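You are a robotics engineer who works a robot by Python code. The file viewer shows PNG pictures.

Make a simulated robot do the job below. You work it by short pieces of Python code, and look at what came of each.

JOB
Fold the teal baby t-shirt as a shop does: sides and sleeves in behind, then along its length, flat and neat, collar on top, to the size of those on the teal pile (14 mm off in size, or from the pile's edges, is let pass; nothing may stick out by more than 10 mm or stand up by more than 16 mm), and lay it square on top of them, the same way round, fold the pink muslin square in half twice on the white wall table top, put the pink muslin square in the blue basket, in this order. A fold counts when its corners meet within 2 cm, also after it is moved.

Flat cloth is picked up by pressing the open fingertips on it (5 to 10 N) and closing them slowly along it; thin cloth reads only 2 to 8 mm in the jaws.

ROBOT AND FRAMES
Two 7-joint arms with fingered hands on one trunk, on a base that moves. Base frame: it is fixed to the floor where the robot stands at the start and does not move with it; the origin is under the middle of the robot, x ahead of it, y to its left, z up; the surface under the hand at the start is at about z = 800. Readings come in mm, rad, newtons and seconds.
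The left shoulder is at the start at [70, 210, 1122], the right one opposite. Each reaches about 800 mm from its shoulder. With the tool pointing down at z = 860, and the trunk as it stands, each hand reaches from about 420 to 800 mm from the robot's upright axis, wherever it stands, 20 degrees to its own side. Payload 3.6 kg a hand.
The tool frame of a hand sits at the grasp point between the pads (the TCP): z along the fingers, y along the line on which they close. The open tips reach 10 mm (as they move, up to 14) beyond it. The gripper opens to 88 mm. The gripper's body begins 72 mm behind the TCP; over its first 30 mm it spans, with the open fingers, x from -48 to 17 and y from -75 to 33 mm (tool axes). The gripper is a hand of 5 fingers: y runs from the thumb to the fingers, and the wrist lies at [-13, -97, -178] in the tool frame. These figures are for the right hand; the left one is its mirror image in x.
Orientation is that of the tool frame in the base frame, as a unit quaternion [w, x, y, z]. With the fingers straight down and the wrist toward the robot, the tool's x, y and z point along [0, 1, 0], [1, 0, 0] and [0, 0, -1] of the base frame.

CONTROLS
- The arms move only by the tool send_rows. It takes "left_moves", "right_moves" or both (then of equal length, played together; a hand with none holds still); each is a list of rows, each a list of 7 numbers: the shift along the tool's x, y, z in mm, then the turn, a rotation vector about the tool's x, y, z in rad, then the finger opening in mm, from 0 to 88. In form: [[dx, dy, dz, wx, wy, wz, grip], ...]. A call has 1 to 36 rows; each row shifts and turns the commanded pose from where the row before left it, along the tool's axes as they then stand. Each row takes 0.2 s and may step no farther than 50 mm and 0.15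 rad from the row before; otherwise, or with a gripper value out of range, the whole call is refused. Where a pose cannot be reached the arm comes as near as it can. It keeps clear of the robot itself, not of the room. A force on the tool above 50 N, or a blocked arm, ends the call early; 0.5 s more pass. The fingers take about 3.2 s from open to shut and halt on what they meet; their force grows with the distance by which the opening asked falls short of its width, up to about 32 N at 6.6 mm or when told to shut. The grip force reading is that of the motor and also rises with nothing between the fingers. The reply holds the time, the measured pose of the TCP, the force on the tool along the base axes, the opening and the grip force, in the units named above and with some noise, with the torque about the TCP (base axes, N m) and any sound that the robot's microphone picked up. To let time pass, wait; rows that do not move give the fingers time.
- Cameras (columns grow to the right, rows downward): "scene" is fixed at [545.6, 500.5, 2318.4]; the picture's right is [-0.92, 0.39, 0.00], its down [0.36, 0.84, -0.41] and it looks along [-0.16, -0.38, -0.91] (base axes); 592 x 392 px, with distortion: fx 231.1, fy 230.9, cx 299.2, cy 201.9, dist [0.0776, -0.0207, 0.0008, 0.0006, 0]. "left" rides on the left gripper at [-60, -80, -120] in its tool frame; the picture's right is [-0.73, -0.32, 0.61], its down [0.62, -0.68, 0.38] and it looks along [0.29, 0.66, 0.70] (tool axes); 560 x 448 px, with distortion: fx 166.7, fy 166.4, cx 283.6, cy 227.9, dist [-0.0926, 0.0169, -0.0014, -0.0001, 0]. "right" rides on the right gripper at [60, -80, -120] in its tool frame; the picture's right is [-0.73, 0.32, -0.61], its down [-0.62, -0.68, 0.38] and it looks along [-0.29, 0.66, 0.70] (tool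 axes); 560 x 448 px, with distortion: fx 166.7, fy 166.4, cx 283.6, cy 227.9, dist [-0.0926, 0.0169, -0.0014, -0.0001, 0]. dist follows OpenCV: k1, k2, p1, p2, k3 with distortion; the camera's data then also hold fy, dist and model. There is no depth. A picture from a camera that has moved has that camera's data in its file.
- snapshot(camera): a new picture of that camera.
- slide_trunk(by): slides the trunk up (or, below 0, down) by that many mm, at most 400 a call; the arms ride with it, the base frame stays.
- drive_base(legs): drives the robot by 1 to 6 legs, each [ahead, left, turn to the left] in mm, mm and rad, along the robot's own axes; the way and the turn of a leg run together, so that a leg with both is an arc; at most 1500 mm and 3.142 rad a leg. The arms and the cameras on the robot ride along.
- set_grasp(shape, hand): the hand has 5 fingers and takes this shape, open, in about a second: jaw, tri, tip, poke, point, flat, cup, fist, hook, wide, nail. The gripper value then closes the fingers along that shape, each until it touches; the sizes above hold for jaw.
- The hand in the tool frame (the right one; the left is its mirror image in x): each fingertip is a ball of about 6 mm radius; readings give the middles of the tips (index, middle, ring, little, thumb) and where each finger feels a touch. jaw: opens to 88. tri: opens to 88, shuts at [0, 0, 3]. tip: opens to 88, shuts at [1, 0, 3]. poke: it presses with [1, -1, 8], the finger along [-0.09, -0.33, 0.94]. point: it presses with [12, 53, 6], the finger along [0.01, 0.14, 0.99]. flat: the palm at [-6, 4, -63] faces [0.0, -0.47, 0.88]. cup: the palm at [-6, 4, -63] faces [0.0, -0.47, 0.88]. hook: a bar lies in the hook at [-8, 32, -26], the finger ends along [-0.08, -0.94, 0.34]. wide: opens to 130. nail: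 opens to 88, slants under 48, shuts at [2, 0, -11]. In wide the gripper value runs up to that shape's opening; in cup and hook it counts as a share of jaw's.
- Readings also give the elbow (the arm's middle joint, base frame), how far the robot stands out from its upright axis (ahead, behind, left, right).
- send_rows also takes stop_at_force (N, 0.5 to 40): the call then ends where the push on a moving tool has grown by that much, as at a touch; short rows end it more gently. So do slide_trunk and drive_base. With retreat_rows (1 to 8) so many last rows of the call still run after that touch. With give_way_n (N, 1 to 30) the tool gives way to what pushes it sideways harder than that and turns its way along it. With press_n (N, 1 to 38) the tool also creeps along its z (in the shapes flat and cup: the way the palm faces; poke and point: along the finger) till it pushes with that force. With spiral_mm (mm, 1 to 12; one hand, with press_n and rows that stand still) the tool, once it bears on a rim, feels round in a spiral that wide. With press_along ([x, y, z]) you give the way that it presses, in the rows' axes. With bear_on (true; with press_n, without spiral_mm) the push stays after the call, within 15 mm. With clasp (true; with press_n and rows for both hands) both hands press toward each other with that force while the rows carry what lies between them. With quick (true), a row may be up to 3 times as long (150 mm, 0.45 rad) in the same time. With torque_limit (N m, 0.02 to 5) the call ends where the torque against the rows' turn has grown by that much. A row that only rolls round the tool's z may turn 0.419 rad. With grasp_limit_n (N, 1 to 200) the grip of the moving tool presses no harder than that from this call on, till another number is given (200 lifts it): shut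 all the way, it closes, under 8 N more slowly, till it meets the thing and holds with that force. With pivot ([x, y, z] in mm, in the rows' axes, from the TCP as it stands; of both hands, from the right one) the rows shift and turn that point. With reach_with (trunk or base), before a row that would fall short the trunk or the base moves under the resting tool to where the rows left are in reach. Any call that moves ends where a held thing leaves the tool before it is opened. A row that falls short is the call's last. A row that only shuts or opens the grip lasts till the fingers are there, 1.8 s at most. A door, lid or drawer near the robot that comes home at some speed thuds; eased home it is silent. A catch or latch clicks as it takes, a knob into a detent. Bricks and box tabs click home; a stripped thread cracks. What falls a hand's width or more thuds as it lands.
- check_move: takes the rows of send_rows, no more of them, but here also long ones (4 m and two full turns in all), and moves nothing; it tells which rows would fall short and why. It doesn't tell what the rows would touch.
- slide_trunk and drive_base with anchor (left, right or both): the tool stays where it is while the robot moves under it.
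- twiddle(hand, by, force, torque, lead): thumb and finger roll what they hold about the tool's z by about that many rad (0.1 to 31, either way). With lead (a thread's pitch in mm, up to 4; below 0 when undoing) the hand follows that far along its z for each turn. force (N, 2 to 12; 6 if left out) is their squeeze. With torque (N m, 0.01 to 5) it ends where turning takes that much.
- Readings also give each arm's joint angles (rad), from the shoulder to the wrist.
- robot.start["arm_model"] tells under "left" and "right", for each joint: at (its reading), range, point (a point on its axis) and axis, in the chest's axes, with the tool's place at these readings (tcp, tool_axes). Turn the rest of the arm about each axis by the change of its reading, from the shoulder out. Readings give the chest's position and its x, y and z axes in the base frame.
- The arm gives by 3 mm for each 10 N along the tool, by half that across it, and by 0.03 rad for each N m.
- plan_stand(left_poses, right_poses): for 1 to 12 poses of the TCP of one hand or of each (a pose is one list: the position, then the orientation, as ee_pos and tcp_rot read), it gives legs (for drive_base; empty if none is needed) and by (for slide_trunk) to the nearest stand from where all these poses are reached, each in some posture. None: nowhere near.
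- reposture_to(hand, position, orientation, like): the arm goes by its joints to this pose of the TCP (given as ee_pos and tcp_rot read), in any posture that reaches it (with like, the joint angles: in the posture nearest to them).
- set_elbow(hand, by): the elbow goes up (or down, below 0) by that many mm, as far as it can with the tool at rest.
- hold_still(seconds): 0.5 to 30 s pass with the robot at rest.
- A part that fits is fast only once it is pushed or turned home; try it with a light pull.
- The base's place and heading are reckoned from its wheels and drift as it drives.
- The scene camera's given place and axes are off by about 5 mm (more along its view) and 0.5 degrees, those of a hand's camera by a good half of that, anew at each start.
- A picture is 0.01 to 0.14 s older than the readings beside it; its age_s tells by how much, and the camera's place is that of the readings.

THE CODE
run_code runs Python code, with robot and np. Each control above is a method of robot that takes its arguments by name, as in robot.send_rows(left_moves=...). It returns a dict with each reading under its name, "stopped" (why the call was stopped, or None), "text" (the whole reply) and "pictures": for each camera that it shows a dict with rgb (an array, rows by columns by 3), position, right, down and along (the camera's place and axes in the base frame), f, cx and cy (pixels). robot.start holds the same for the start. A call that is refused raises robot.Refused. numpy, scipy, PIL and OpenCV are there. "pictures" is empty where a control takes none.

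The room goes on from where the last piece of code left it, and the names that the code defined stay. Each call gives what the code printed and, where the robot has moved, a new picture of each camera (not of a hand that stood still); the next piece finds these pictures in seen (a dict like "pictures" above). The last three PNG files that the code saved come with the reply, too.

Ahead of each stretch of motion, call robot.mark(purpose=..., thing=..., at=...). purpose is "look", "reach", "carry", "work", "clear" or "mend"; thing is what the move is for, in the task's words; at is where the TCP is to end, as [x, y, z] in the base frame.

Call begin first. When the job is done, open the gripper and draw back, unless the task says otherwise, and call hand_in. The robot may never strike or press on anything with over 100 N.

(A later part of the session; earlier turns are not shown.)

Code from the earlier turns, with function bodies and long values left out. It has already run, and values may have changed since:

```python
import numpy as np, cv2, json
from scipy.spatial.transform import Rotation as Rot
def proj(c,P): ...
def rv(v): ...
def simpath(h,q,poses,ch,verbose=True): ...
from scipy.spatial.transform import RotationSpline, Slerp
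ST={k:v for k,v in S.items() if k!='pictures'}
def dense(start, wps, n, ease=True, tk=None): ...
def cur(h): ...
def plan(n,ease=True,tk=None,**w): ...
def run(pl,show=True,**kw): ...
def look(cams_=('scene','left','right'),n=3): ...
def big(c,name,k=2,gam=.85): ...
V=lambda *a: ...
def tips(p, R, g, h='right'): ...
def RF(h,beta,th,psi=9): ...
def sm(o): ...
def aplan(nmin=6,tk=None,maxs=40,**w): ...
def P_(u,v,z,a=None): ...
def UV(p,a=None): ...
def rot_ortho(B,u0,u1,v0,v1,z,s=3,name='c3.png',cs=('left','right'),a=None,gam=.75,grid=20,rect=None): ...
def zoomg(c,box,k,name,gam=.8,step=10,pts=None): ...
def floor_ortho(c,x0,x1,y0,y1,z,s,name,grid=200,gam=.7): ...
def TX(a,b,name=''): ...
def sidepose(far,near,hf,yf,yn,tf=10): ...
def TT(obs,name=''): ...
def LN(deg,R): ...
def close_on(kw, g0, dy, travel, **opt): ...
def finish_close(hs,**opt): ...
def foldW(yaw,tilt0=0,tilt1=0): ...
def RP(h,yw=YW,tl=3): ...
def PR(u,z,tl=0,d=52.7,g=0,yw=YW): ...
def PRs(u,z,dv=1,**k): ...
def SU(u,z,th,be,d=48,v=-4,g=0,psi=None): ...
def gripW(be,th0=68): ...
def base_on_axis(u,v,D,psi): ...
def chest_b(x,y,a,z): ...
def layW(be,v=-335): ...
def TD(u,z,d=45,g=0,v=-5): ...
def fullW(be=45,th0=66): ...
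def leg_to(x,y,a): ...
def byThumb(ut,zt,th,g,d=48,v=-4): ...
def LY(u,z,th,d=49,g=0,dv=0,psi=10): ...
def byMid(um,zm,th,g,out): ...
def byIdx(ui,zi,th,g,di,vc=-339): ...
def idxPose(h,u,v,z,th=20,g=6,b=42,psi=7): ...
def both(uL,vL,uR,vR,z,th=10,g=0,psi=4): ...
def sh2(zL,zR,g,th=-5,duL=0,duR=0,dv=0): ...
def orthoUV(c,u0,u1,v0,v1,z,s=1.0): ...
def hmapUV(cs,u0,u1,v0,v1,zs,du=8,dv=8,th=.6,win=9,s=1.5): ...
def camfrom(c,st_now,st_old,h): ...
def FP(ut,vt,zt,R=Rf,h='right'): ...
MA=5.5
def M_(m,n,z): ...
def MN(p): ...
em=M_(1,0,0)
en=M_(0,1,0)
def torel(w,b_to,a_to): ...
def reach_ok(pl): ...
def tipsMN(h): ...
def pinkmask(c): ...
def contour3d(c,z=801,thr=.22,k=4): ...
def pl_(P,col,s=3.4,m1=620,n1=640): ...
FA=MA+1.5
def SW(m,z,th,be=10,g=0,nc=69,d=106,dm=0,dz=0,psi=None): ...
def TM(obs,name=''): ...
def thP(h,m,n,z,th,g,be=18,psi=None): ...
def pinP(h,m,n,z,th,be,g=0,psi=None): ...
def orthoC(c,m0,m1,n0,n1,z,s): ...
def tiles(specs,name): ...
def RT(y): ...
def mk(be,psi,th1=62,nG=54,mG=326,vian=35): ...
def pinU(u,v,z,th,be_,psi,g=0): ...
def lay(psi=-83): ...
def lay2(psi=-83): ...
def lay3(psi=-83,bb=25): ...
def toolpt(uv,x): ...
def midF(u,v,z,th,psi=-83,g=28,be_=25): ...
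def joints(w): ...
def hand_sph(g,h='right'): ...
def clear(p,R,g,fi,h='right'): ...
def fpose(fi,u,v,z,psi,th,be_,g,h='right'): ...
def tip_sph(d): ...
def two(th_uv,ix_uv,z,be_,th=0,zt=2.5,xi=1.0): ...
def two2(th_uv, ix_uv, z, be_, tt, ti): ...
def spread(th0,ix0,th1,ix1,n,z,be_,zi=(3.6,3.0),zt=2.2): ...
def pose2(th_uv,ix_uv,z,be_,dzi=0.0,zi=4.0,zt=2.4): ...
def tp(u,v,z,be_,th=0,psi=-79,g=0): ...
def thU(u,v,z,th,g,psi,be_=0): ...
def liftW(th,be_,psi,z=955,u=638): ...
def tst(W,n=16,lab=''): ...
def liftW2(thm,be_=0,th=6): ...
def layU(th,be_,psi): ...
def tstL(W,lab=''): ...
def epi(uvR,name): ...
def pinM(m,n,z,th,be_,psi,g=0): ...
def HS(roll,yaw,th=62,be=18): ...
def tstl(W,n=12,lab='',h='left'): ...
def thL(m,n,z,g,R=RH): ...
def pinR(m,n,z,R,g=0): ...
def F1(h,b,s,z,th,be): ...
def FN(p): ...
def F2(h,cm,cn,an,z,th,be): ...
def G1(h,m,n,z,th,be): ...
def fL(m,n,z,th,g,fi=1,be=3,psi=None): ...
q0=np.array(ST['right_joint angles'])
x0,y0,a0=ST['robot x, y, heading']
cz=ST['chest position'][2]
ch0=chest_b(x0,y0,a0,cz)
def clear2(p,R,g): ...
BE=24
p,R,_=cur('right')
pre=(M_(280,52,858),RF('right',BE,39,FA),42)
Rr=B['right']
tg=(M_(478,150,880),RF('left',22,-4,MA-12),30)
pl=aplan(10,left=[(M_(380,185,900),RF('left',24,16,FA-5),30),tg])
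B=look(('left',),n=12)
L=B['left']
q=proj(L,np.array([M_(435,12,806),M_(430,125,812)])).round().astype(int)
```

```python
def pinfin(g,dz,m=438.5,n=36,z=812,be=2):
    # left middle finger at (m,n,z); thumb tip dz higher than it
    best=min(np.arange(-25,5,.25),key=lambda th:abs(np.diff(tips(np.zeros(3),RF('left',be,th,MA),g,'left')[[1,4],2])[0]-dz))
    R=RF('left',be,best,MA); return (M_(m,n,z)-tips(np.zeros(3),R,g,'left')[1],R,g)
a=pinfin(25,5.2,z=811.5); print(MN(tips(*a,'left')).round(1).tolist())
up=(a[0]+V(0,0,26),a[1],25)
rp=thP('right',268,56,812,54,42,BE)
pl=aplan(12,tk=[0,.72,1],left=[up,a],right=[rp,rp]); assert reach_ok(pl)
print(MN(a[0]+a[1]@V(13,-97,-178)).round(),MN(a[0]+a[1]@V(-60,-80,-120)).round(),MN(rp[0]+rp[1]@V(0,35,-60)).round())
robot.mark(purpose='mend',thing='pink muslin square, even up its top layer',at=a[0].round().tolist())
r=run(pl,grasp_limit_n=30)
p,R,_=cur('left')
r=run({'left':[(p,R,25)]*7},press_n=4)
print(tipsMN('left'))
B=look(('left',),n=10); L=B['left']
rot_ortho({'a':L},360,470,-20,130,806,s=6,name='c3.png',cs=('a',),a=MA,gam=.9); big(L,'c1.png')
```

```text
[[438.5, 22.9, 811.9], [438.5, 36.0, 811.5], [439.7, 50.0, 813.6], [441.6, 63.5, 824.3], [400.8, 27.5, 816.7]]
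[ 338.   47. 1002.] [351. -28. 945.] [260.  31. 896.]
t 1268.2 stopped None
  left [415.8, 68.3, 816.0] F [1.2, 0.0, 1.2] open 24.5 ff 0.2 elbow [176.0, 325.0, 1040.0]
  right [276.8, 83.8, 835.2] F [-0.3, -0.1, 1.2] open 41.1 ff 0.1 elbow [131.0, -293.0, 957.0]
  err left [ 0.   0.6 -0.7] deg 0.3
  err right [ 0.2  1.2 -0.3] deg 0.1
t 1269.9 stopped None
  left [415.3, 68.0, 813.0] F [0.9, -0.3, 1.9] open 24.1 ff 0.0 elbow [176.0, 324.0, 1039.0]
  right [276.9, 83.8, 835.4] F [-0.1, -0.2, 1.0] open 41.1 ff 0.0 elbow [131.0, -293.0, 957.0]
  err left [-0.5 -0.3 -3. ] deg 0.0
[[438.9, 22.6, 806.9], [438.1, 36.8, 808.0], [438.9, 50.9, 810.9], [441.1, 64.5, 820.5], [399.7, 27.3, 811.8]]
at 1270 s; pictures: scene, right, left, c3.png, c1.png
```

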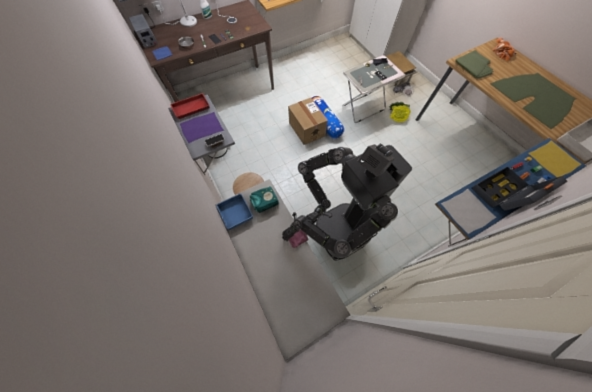

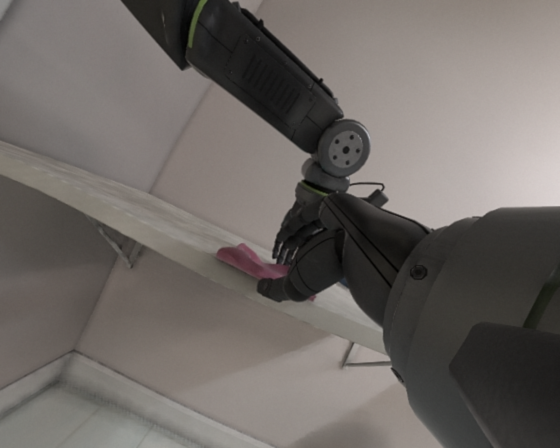

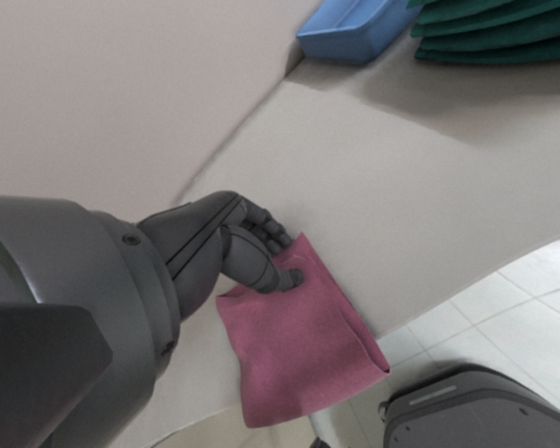

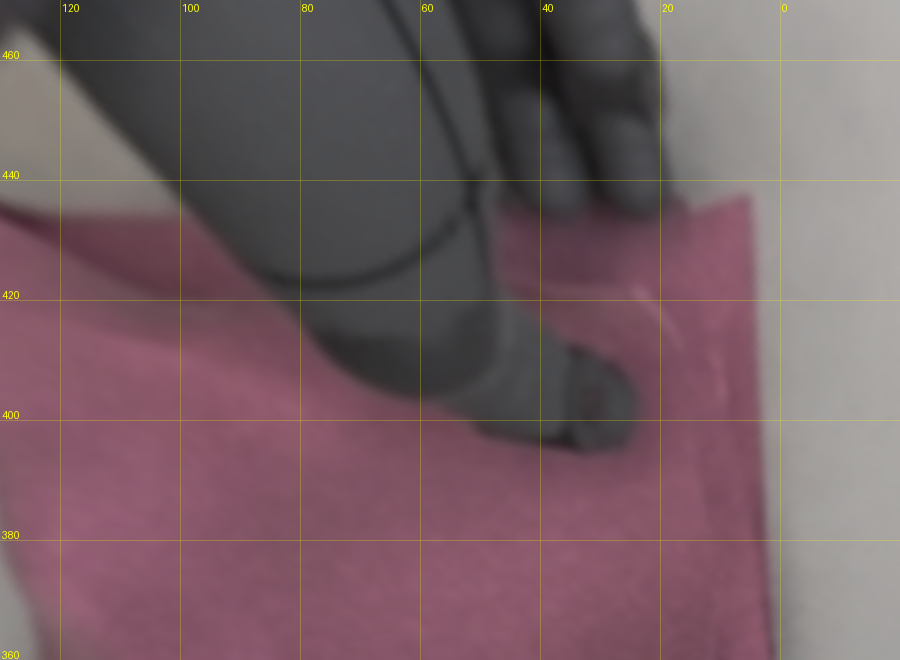

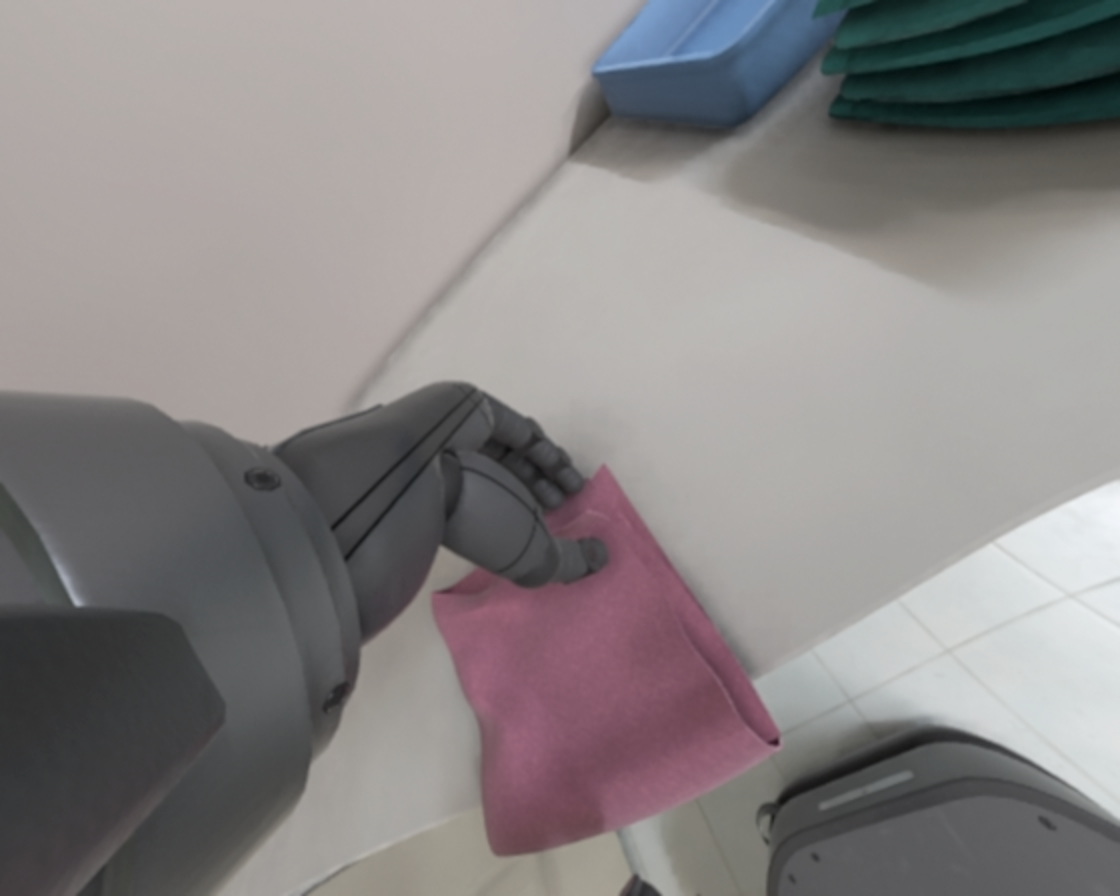

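```python
p,R,_=cur('left'); f0=tips(p,R,25,'left')[1]
q=[]
for k,g in enumerate((22,19,16,13,10,10,10)):
    gl=[23.5,20.5,17.5,14.5,11.5,10,10][k]
    Rk=rv(en*np.radians(3.0*(25-gl)/15))@R
    q.append((f0-V(0,0,.3)-tips(np.zeros(3),Rk,gl,'left')[1],Rk,g))
print([MN(tips(*x,'left'))[4].round(1).tolist() for x in q])
assert reach_ok({'left':q})
r=run({'left':q})
print(tipsMN('left'))
B=look(('left',),n=10); L=B['left']
rot_ortho({'a':L},360,470,-20,130,806,s=6,name='c3.png',cs=('a',),a=MA,gam=.9); zoomg(L,(250,210,350,310),10,'c1.png',gam=1)
```

```text
[[402.6, 27.9, 812.8], [405.7, 27.9, 812.8], [408.7, 27.9, 812.8], [411.7, 27.9, 812.8], [414.8, 27.8, 812.7], [415.5, 27.8, 812.7], [415.5, 27.8, 812.7]]
t 1271.9 stopped None
  left [423.3, 68.4, 812.9] F [-0.5, -0.4, 0.7] open 5.4 ff 2.1 elbow [179.0, 317.0, 1041.0]
  right [277.0, 83.8, 835.3] F [-0.2, -0.5, 1.2] open 41.1 ff 0.0 elbow [131.0, -293.0, 957.0]
  err left [ 0.3 -0.3  0.3] deg 0.4
[[434.8, 22.3, 809.9], [435.5, 37.5, 808.7], [431.3, 50.3, 811.0], [434.5, 64.1, 821.1], [424.0, 26.7, 812.6]]
at 1272 s; pictures: scene, left, c3.png, c1.png
```

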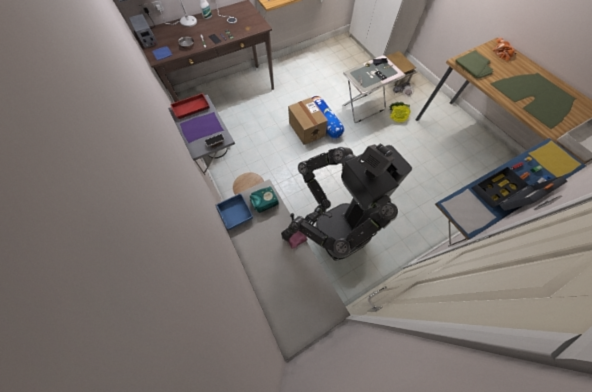

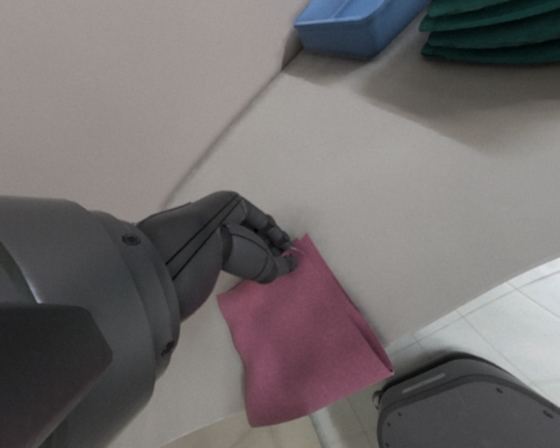

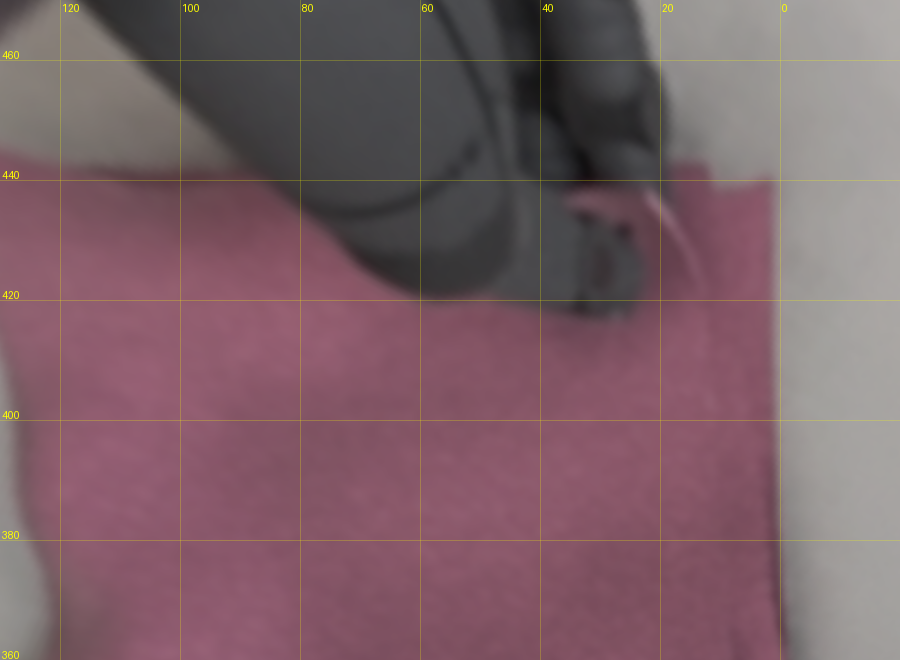

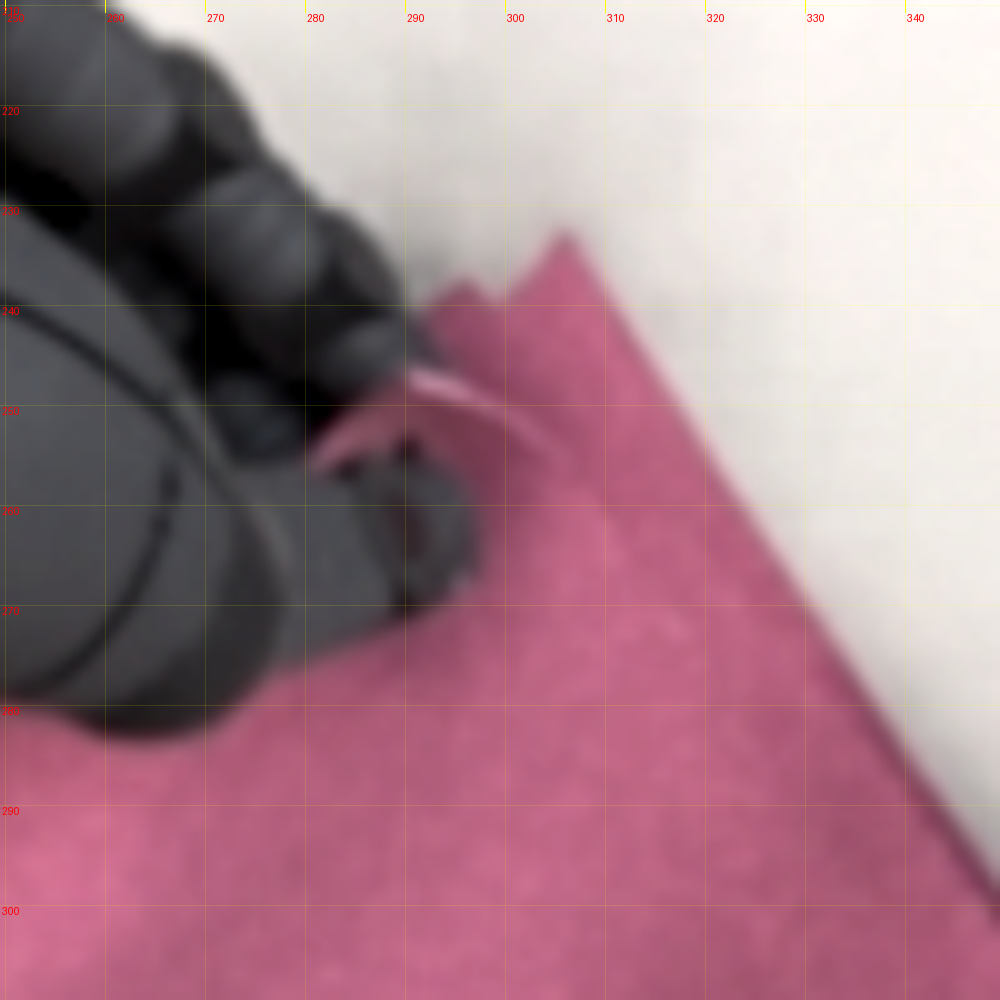

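```python
p,R,_=cur('left'); b=p+V(0,0,3.5)-en*4
q=[(p+V(0,0,2),R,10),(p+V(0,0,3.5)-en*2,R,10),(b,R,10)]
R2=rv(en*np.radians(-8))@R
for k in range(1,6):
    Rk=Slerp([0,1],Rot.from_matrix([R,R2]))(k/5).as_matrix(); q.append((b+em*min(12,2.6*k)+V(0,0,.5*k),Rk,28))
last=q[-1]
q+=dense(last,[(last[0]+em*5+V(0,0,6),R2,28),(last[0]+em*22+V(0,0,42)+en*14,R2,28)],8,True,None)
assert reach_ok({'left':q})
r=run({'left':q})
print(tipsMN('left'))
B=look(('left',),n=12); L1=L; L=B['left']
rot_ortho({'a':L},300,470,-20,140,806,s=5,name='c3.png',cs=('a',),a=MA,gam=.9)
q=proj(L,np.array([M_(438,12,806)])).round().astype(int); print(q,MN(L['position']))
zoomg(L,(q[0][0]-40,q[0][1]-30,q[0][0]+30,q[0][1]+40),12,'c1.png',step=5,gam=1.1)
```

```text
t 1275.7 stopped None
  left [456.1, 81.3, 860.1] F [0.5, -0.8, 0.4] open 27.2 ff 0.0 elbow [185.0, 328.0, 1063.0]
  right [277.0, 83.9, 835.3] F [-0.3, -0.1, 1.3] open 41.1 ff 0.2 elbow [131.0, -293.0, 957.0]
  err left [-0.1 -0.3 -0.8] deg 0.3
[[481.8, 31.9, 857.4], [481.6, 47.2, 856.5], [482.1, 60.9, 859.3], [483.4, 73.4, 868.6], [440.4, 37.3, 856.7]]
[[343 277]] [380.1 -17.6 980.7]
at 1276 s; pictures: scene, left, c3.png, c1.png
```

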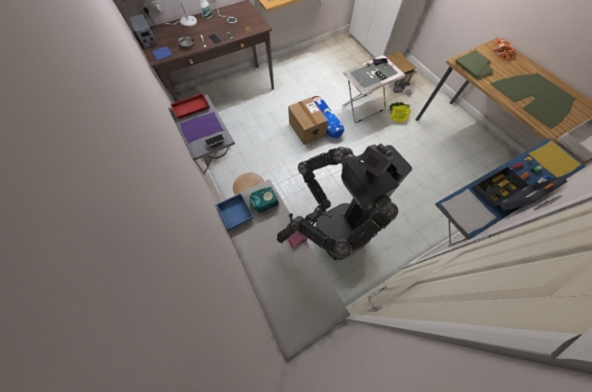

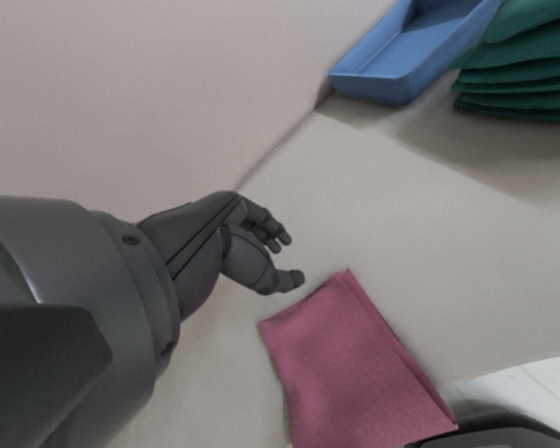

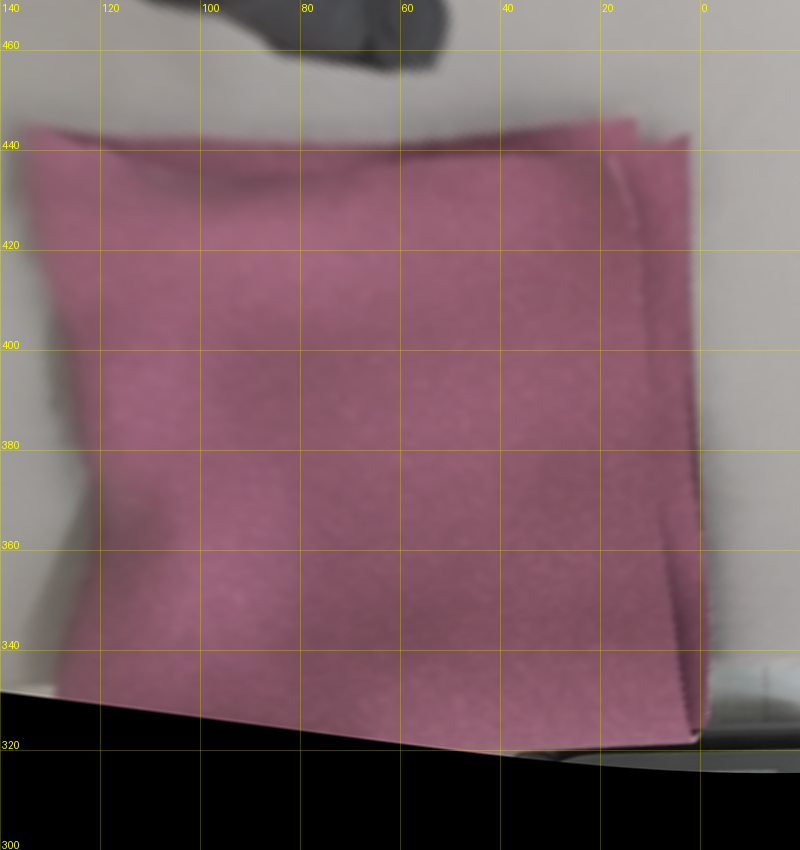

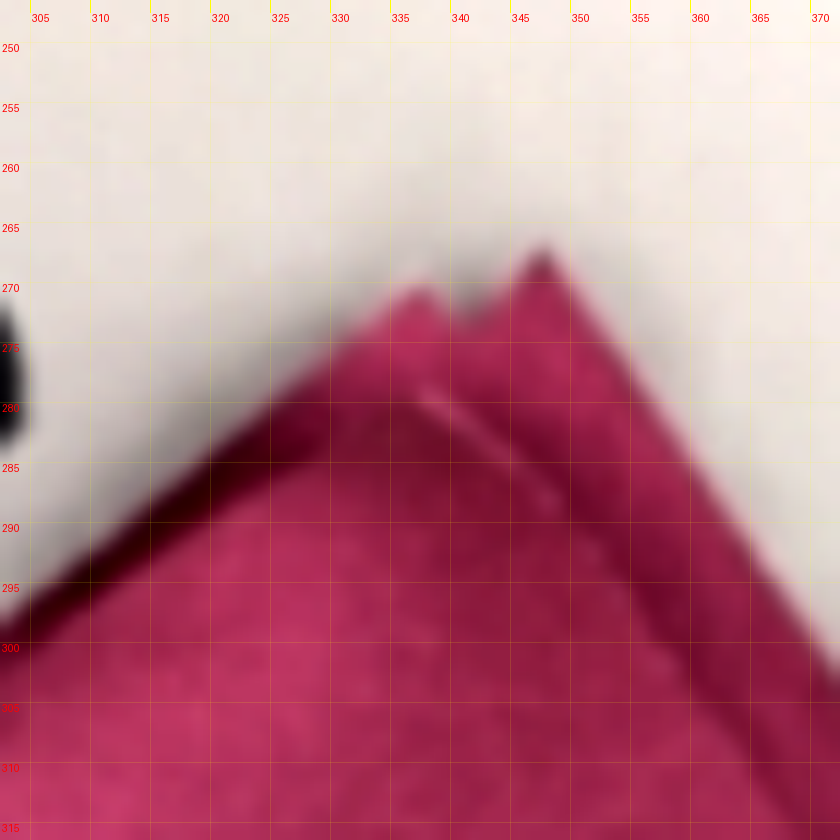

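```python
a=pinfin(28,16,m=414,n=29.5,z=828,be=1); b=pinfin(28,16,m=428,n=28.5,z=818,be=1); c=pinfin(28,16,m=436.5,n=28,z=812,be=1)
print(MN(tips(*c,'left')).round(1).tolist())
pl=aplan(12,tk=[0,.55,.8,1],left=[a,b,c]); assert reach_ok(pl)
robot.mark(purpose='mend',thing='pink muslin square, flatten its top corner',at=c[0].round().tolist())
r=run(pl)
p,R,_=cur('left')
r=run({'left':[(p,R,28)]*10},press_n=6)
print(tipsMN('left'))
p,R,_=cur('left')
r=run(plan(7,left=[(p-em*10,R,28)]),press_n=6)
p,R,_=cur('left')
tg=(M_(452,75,868),RF('left',8,-2,MA),28)
pl=plan(9,tk=[0,.35,1],left=[(p+V(0,0,18),R,28),tg]); assert reach_ok(pl)
r=run(pl)
B=look(('left','right'),n=12); L1=L; L=B['left']; Rr=B['right']
rot_ortho({'a':L},300,470,-20,140,806,s=5,name='c3.png',cs=('a',),a=MA,gam=.9)
q=proj(L,np.array([M_(430,12,806)])).round().astype(int); print(q,MN(L['position']))
zoomg(L,(q[0][0]-40,q[0][1]-30,q[0][0]+30,q[0][1]+40),12,'c1.png',step=5,gam=1.1)
zoomg(Rr,(190,220,330,320),8,'c2.png')
```

```text
[[436.5, 14.9, 812.1], [436.5, 28.0, 812.0], [438.3, 41.9, 814.0], [443.1, 55.2, 824.0], [398.7, 19.4, 828.0]]
t 1278.3 stopped None
  left [414.2, 59.5, 822.7] F [0.4, -0.7, 0.6] open 27.2 ff 0.0 elbow [203.0, 292.0, 1099.0]
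  right [277.0, 83.8, 835.3] F [0.0, -0.4, 0.7] open 41.1 ff 0.0 elbow [131.0, -293.0, 957.0]
  err left [-1.  -0.   0.4] deg 0.2
t 1280.9 stopped None
  left [412.8, 59.8, 818.0] F [0.7, -1.1, 5.3] open 28.2 ff 0.2 elbow [202.0, 293.0, 1097.0]
  right [276.8, 83.7, 835.5] F [0.0, -0.4, 0.8] open 41.1 ff 0.0 elbow [131.0, -293.0, 957.0]
  err left [-1.4  0.3 -4.7] deg 0.3
[[433.9, 15.0, 809.1], [434.6, 29.1, 808.1], [435.5, 43.7, 810.6], [440.0, 56.1, 819.0], [395.4, 20.0, 822.3]]
t 1283.0 stopped None
  left [403.7, 59.1, 819.7] F [2.1, -0.3, 2.7] open 26.5 ff 0.2 elbow [202.0, 299.0, 1097.0]
  right [276.8, 83.8, 835.5] F [-0.3, -0.4, 0.9] open 41.1 ff 0.1 elbow [131.0, -293.0, 957.0]
  err left [0.9 0.3 1.7] deg 0.2
t 1285.5 stopped None
  left [442.6, 118.1, 866.3] F [0.5, -0.9, 0.4] open 27.5 ff 0.1 elbow [184.0, 380.0, 1116.0]
  right [277.0, 84.1, 835.4] F [0.0, -0.4, 0.6] open 41.1 ff 0.0 elbow [131.0, -293.0, 957.0]
  err left [-0.1  0.1 -1.7] deg 0.3
[[368 259]] [375.6  34.  995.9]
at 1286 s; pictures: scene, left, c3.png, c1.png, c2.png
```

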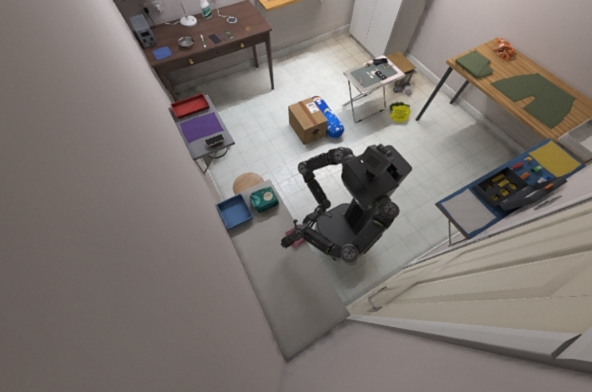

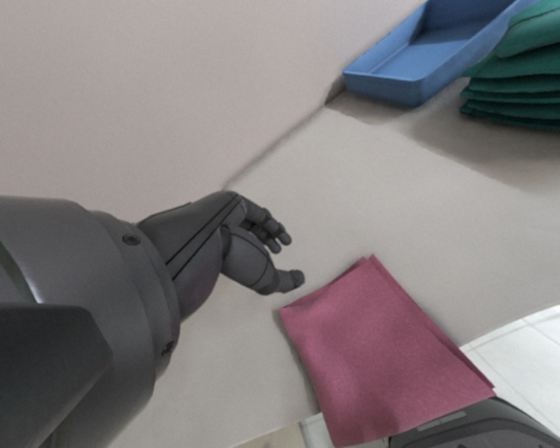

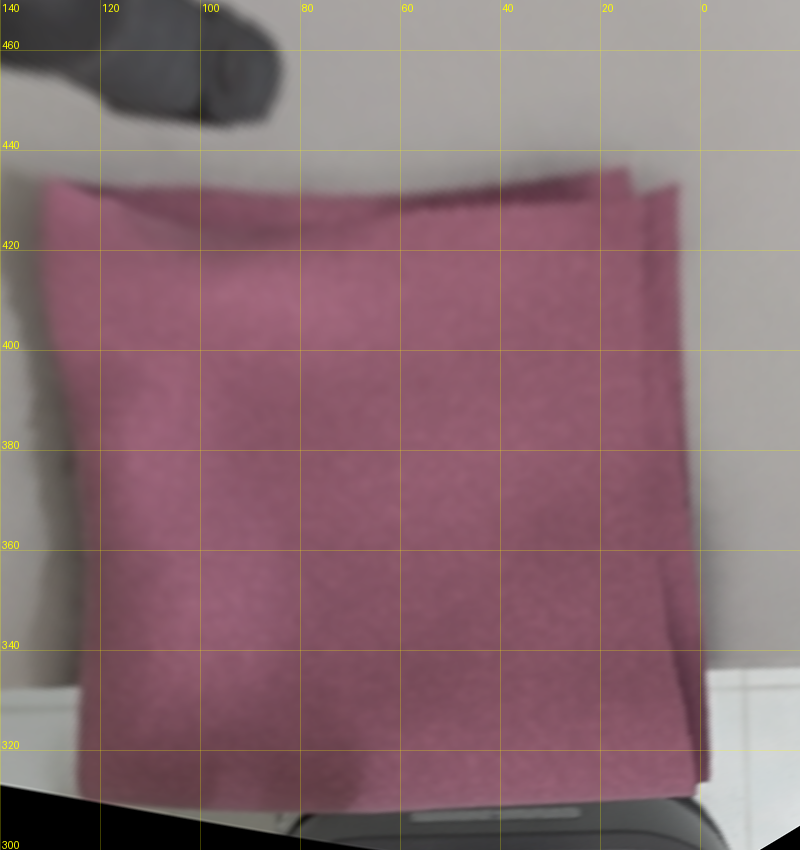

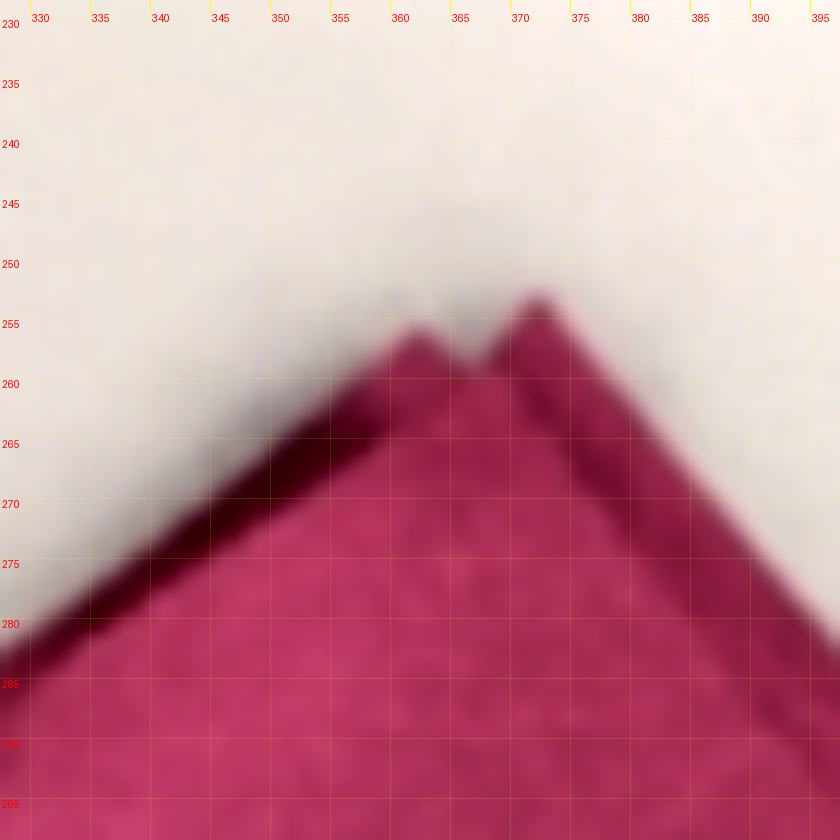

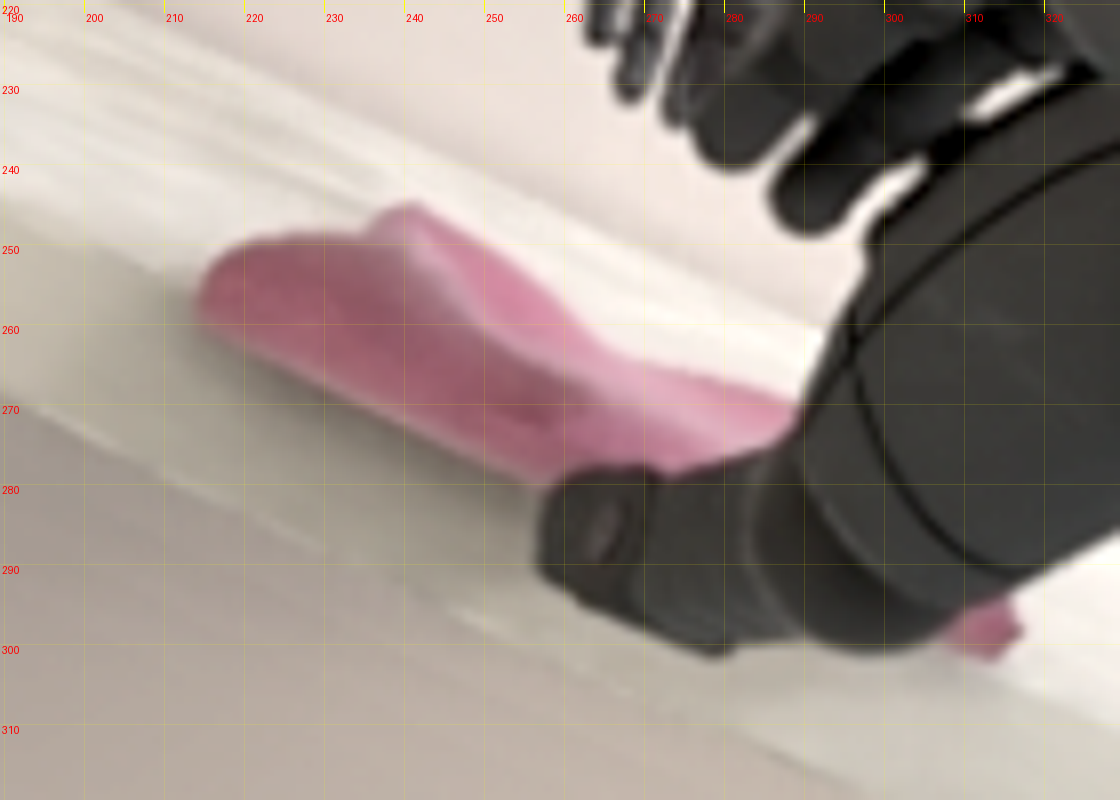

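```python
lw=(M_(400,175,900),RF('left',22,12,FA-10),28)
W=[thP('right',292,61,786,62,40,BE),thP('right',312,62,783,62,38,BE),thP('right',324.5,62,784,62,36,BE)]
pl=aplan(11,tk=[0,.5,.8,1],right=W,left=[(M_(440,125,885),RF('left',15,4,FA-5),28),(M_(412,165,897),RF('left',20,10,FA-9),28),lw]); n1=len(pl['right'])
for m,z,g in [(324.5,788,34),(324.5,792,31),(324.5,796,28),(324.2,799,24),(324,800.5,20),(323.6,801,16),(323.3,801,12)]: pl['right'].append(thP('right',m,62,z,62,g,BE))
pl['right']+=[(pl['right'][-1][0],pl['right'][-1][1],0)]*8
pl['left']+=[pl['left'][-1]]*(len(pl['right'])-n1)
print([np.round(MN(tips(*a))[[1,4]][:,[0,2]]).tolist() for a in pl['right'][n1-2:n1+8]])
assert reach_ok(pl)
robot.mark(purpose='reach',thing='pink muslin square, its spine',at=pl['right'][-1][0].round().tolist())
r=run({h:pl[h][:n1] for h in pl})
print(tipsMN('right'))
r=run({'right':pl['right'][n1:]},grasp_limit_n=10); finish_close(['right'])
print(tipsMN('right'),ST['right_fingertips'])
B=look(('left','right'),n=8); L=B['left']; Rr=B['right']
rot_ortho({'a':L},290,470,-20,140,806,s=5,name='c3.png',cs=('a',),a=MA,gam=.9)
zoomg(Rr,(190,200,330,320),8,'c2.png'); big(L,'c1.png')
```

```text
[[[351.0, 825.0], [323.0, 784.0]], [[352.0, 825.0], [324.0, 784.0]], [[351.0, 827.0], [325.0, 788.0]], [[350.0, 828.0], [325.0, 792.0]], [[348.0, 830.0], [325.0, 796.0]], [[346.0, 829.0], [324.0, 799.0]], [[344.0, 827.0], [324.0, 800.0]], [[342.0, 824.0], [324.0, 801.0]], [[340.0, 821.0], [323.0, 801.0]], [[337.0, 815.0], [326.0, 806.0]]]
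t 1289.0 stopped None
  left [381.2, 213.4, 900.4] F [1.6, -0.5, -0.5] open 27.5 ff 0.1 elbow [71.0, 512.0, 1112.0]
  right [327.3, 92.7, 806.6] F [-0.8, -0.2, 1.4] open 37.4 ff 0.1 elbow [112.0, -270.0, 931.0]
  err right [-0.2 -0.7 -0.2] deg 0.3
  err left [-0.2  0.9  0.4] deg 0.2
[[347.1, 66.5, 828.9], [351.6, 53.6, 824.6], [355.5, 40.5, 824.3], [353.1, 24.4, 828.1], [326.0, 61.5, 783.0]]
t 1293.0 stopped None
  left [381.2, 213.2, 900.4] F [1.6, -0.9, -0.4] open 27.5 ff 0.1 elbow [71.0, 512.0, 1112.0]
  right [320.5, 92.4, 812.9] F [0.5, 0.5, 2.0] open 5.4 ff 9.9 elbow [110.0, -274.0, 932.0]
  err right [-0.2 -0.2 -0.3] deg 0.2
[[332.7, 67.0, 819.3], [337.0, 55.0, 816.9], [340.5, 40.3, 812.6], [336.1, 24.5, 815.4], [326.1, 61.3, 809.0]] [[4.6, 8.0, 3.5], [-8.4, 7.7, 2.8], [-23.8, 5.4, 1.2], [-35.9, 5.6, -10.3], [0.0, -4.3, 0.3]]
at 1293 s; pictures: scene, right, left, c3.png, c2.png, c1.png
```

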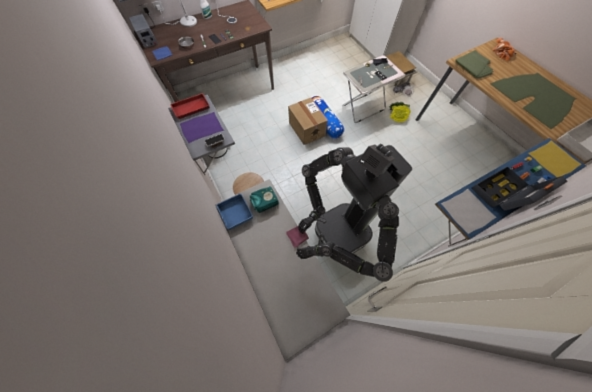

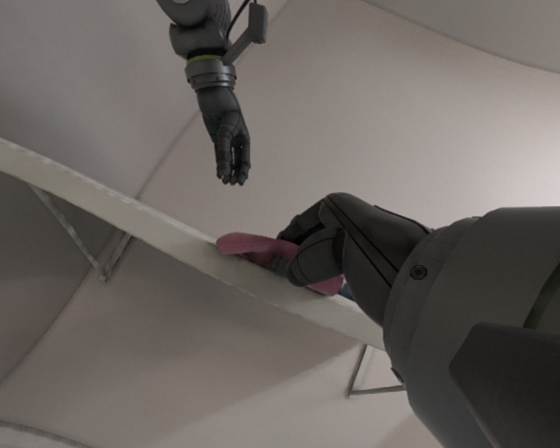

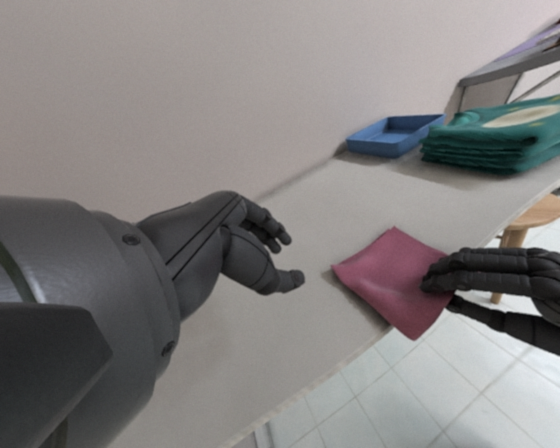

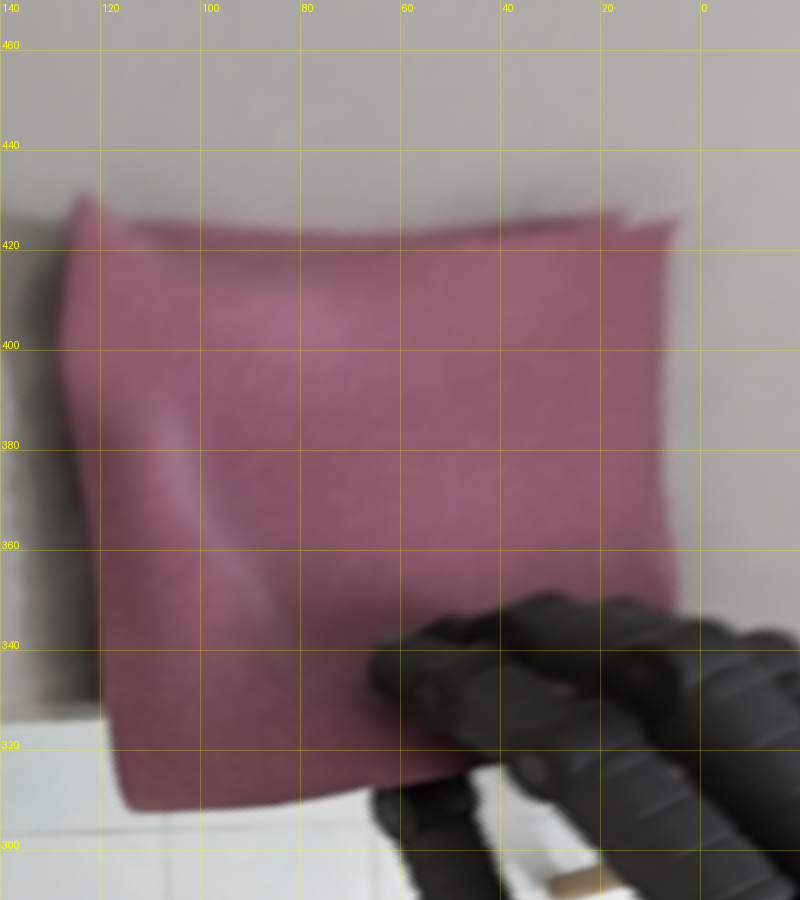

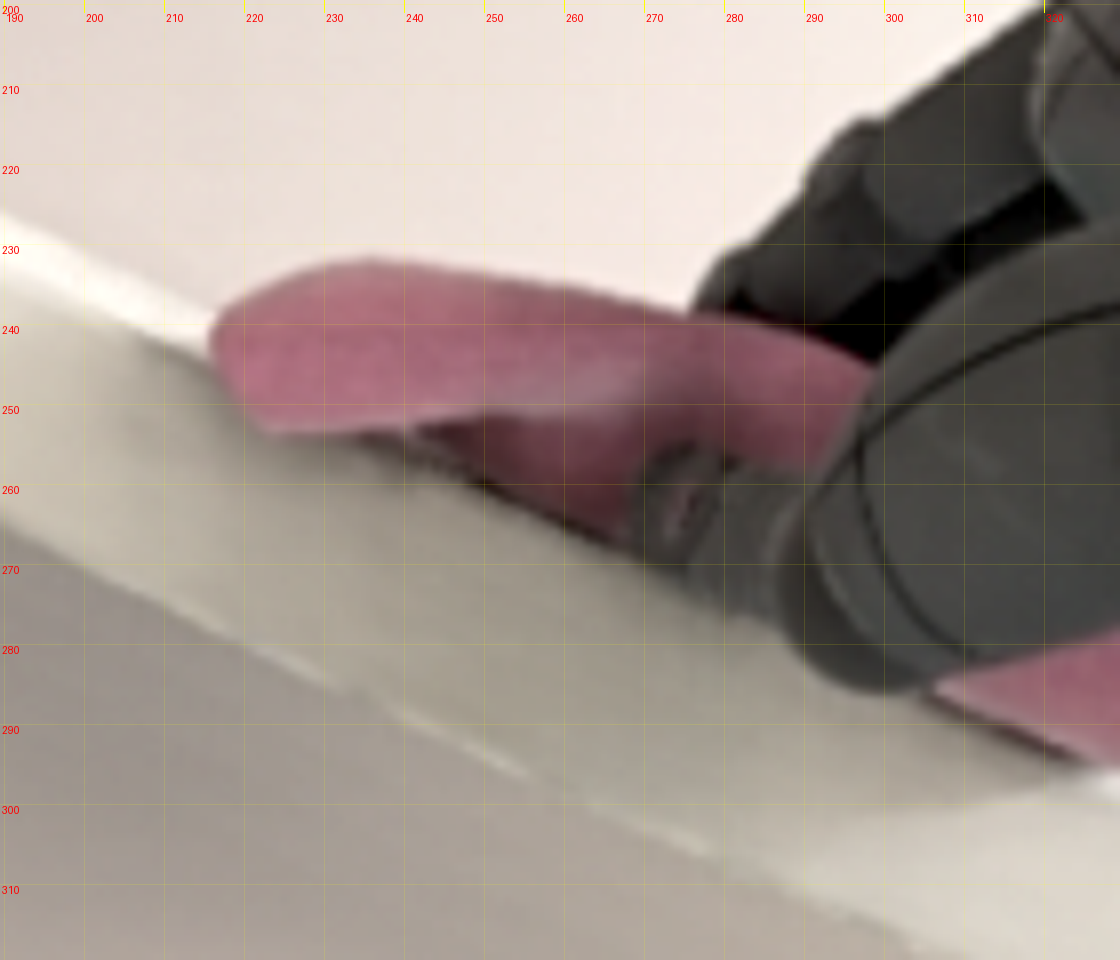

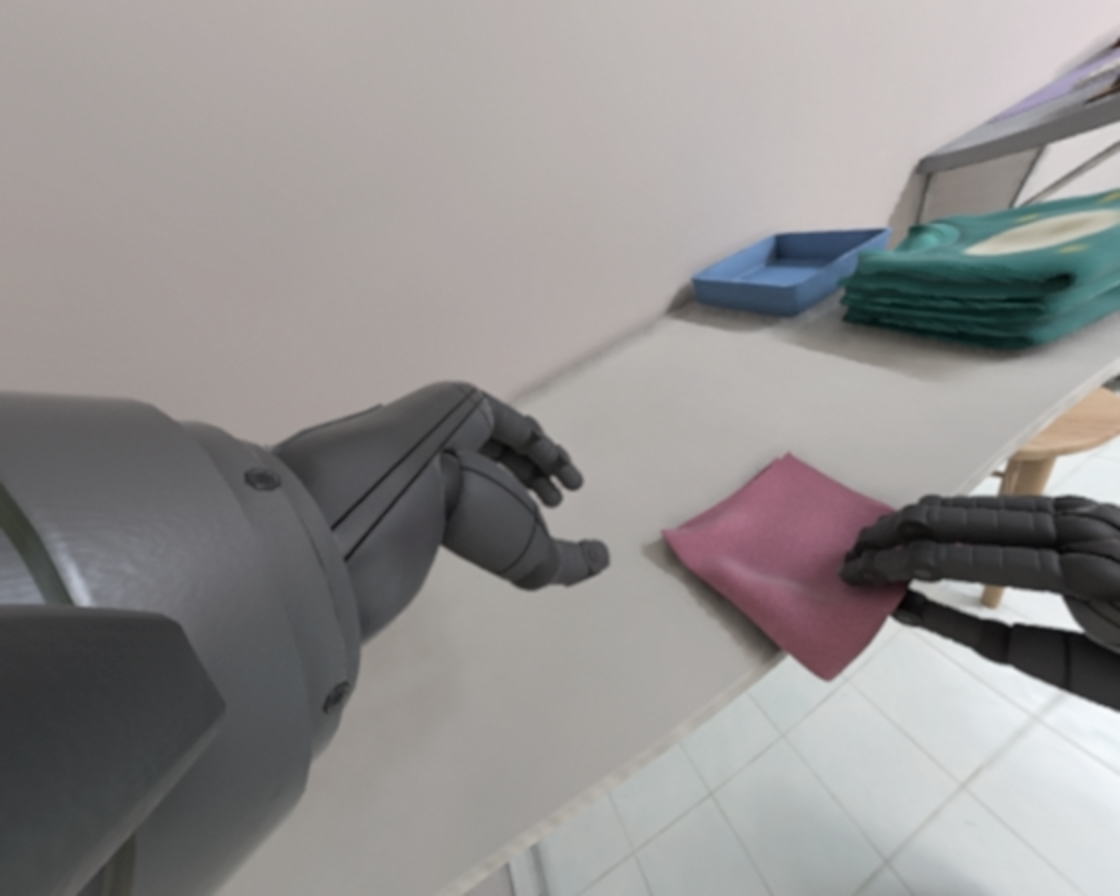

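```python
W=[pinM(338,62,842,62,BE,7),pinM(366,58,895,62,BE,7),pinM(388,45,950,60,BE,7),pinM(400,20,1003,58,BE,7)]
lw=(M_(420,170,950),RF('left',22,20,FA-12),28)
pl=aplan(18,tk=[0,.2,.5,.75,1],right=W,left=[(M_(403,175,905),RF('left',22,13,FA-10),28),(M_(408,174,918),RF('left',22,15,FA-11),28),(M_(414,172,934),RF('left',22,18,FA-11),28),lw])
assert reach_ok(pl)
robot.mark(purpose='carry',thing='pink muslin square, to the blue basket',at=P_(603,-347,830).round().tolist())
r=run(pl)
print(tipsMN('right'),MN(ST['left_elbow']))
B=look(n=8); L=B['left']; Rr=B['right']
big(L,'c1.png'); big(Rr,'c2.png')
```

```text
t 1297.1 stopped None
  left [402.1, 209.0, 949.7] F [1.3, -1.0, -0.6] open 27.5 ff 0.1 elbow [71.0, 515.0, 1124.0]
  right [393.8, 56.2, 1004.9] F [-0.3, -0.6, 1.1] open 5.8 ff 10.1 elbow [158.0, -336.0, 1021.0]
  err right [ 0.1 -0.3  0.2] deg 0.3
  err left [ 0.3 -0.5 -0.3] deg 0.1
[[402.6, 24.0, 1011.0], [406.7, 11.9, 1008.3], [408.0, -2.9, 1003.1], [404.3, -18.4, 1005.6], [395.3, 18.3, 1001.1]] [ 120.   505.8 1124. ]
at 1298 s; pictures: scene, right, left, c1.png, c2.png
```

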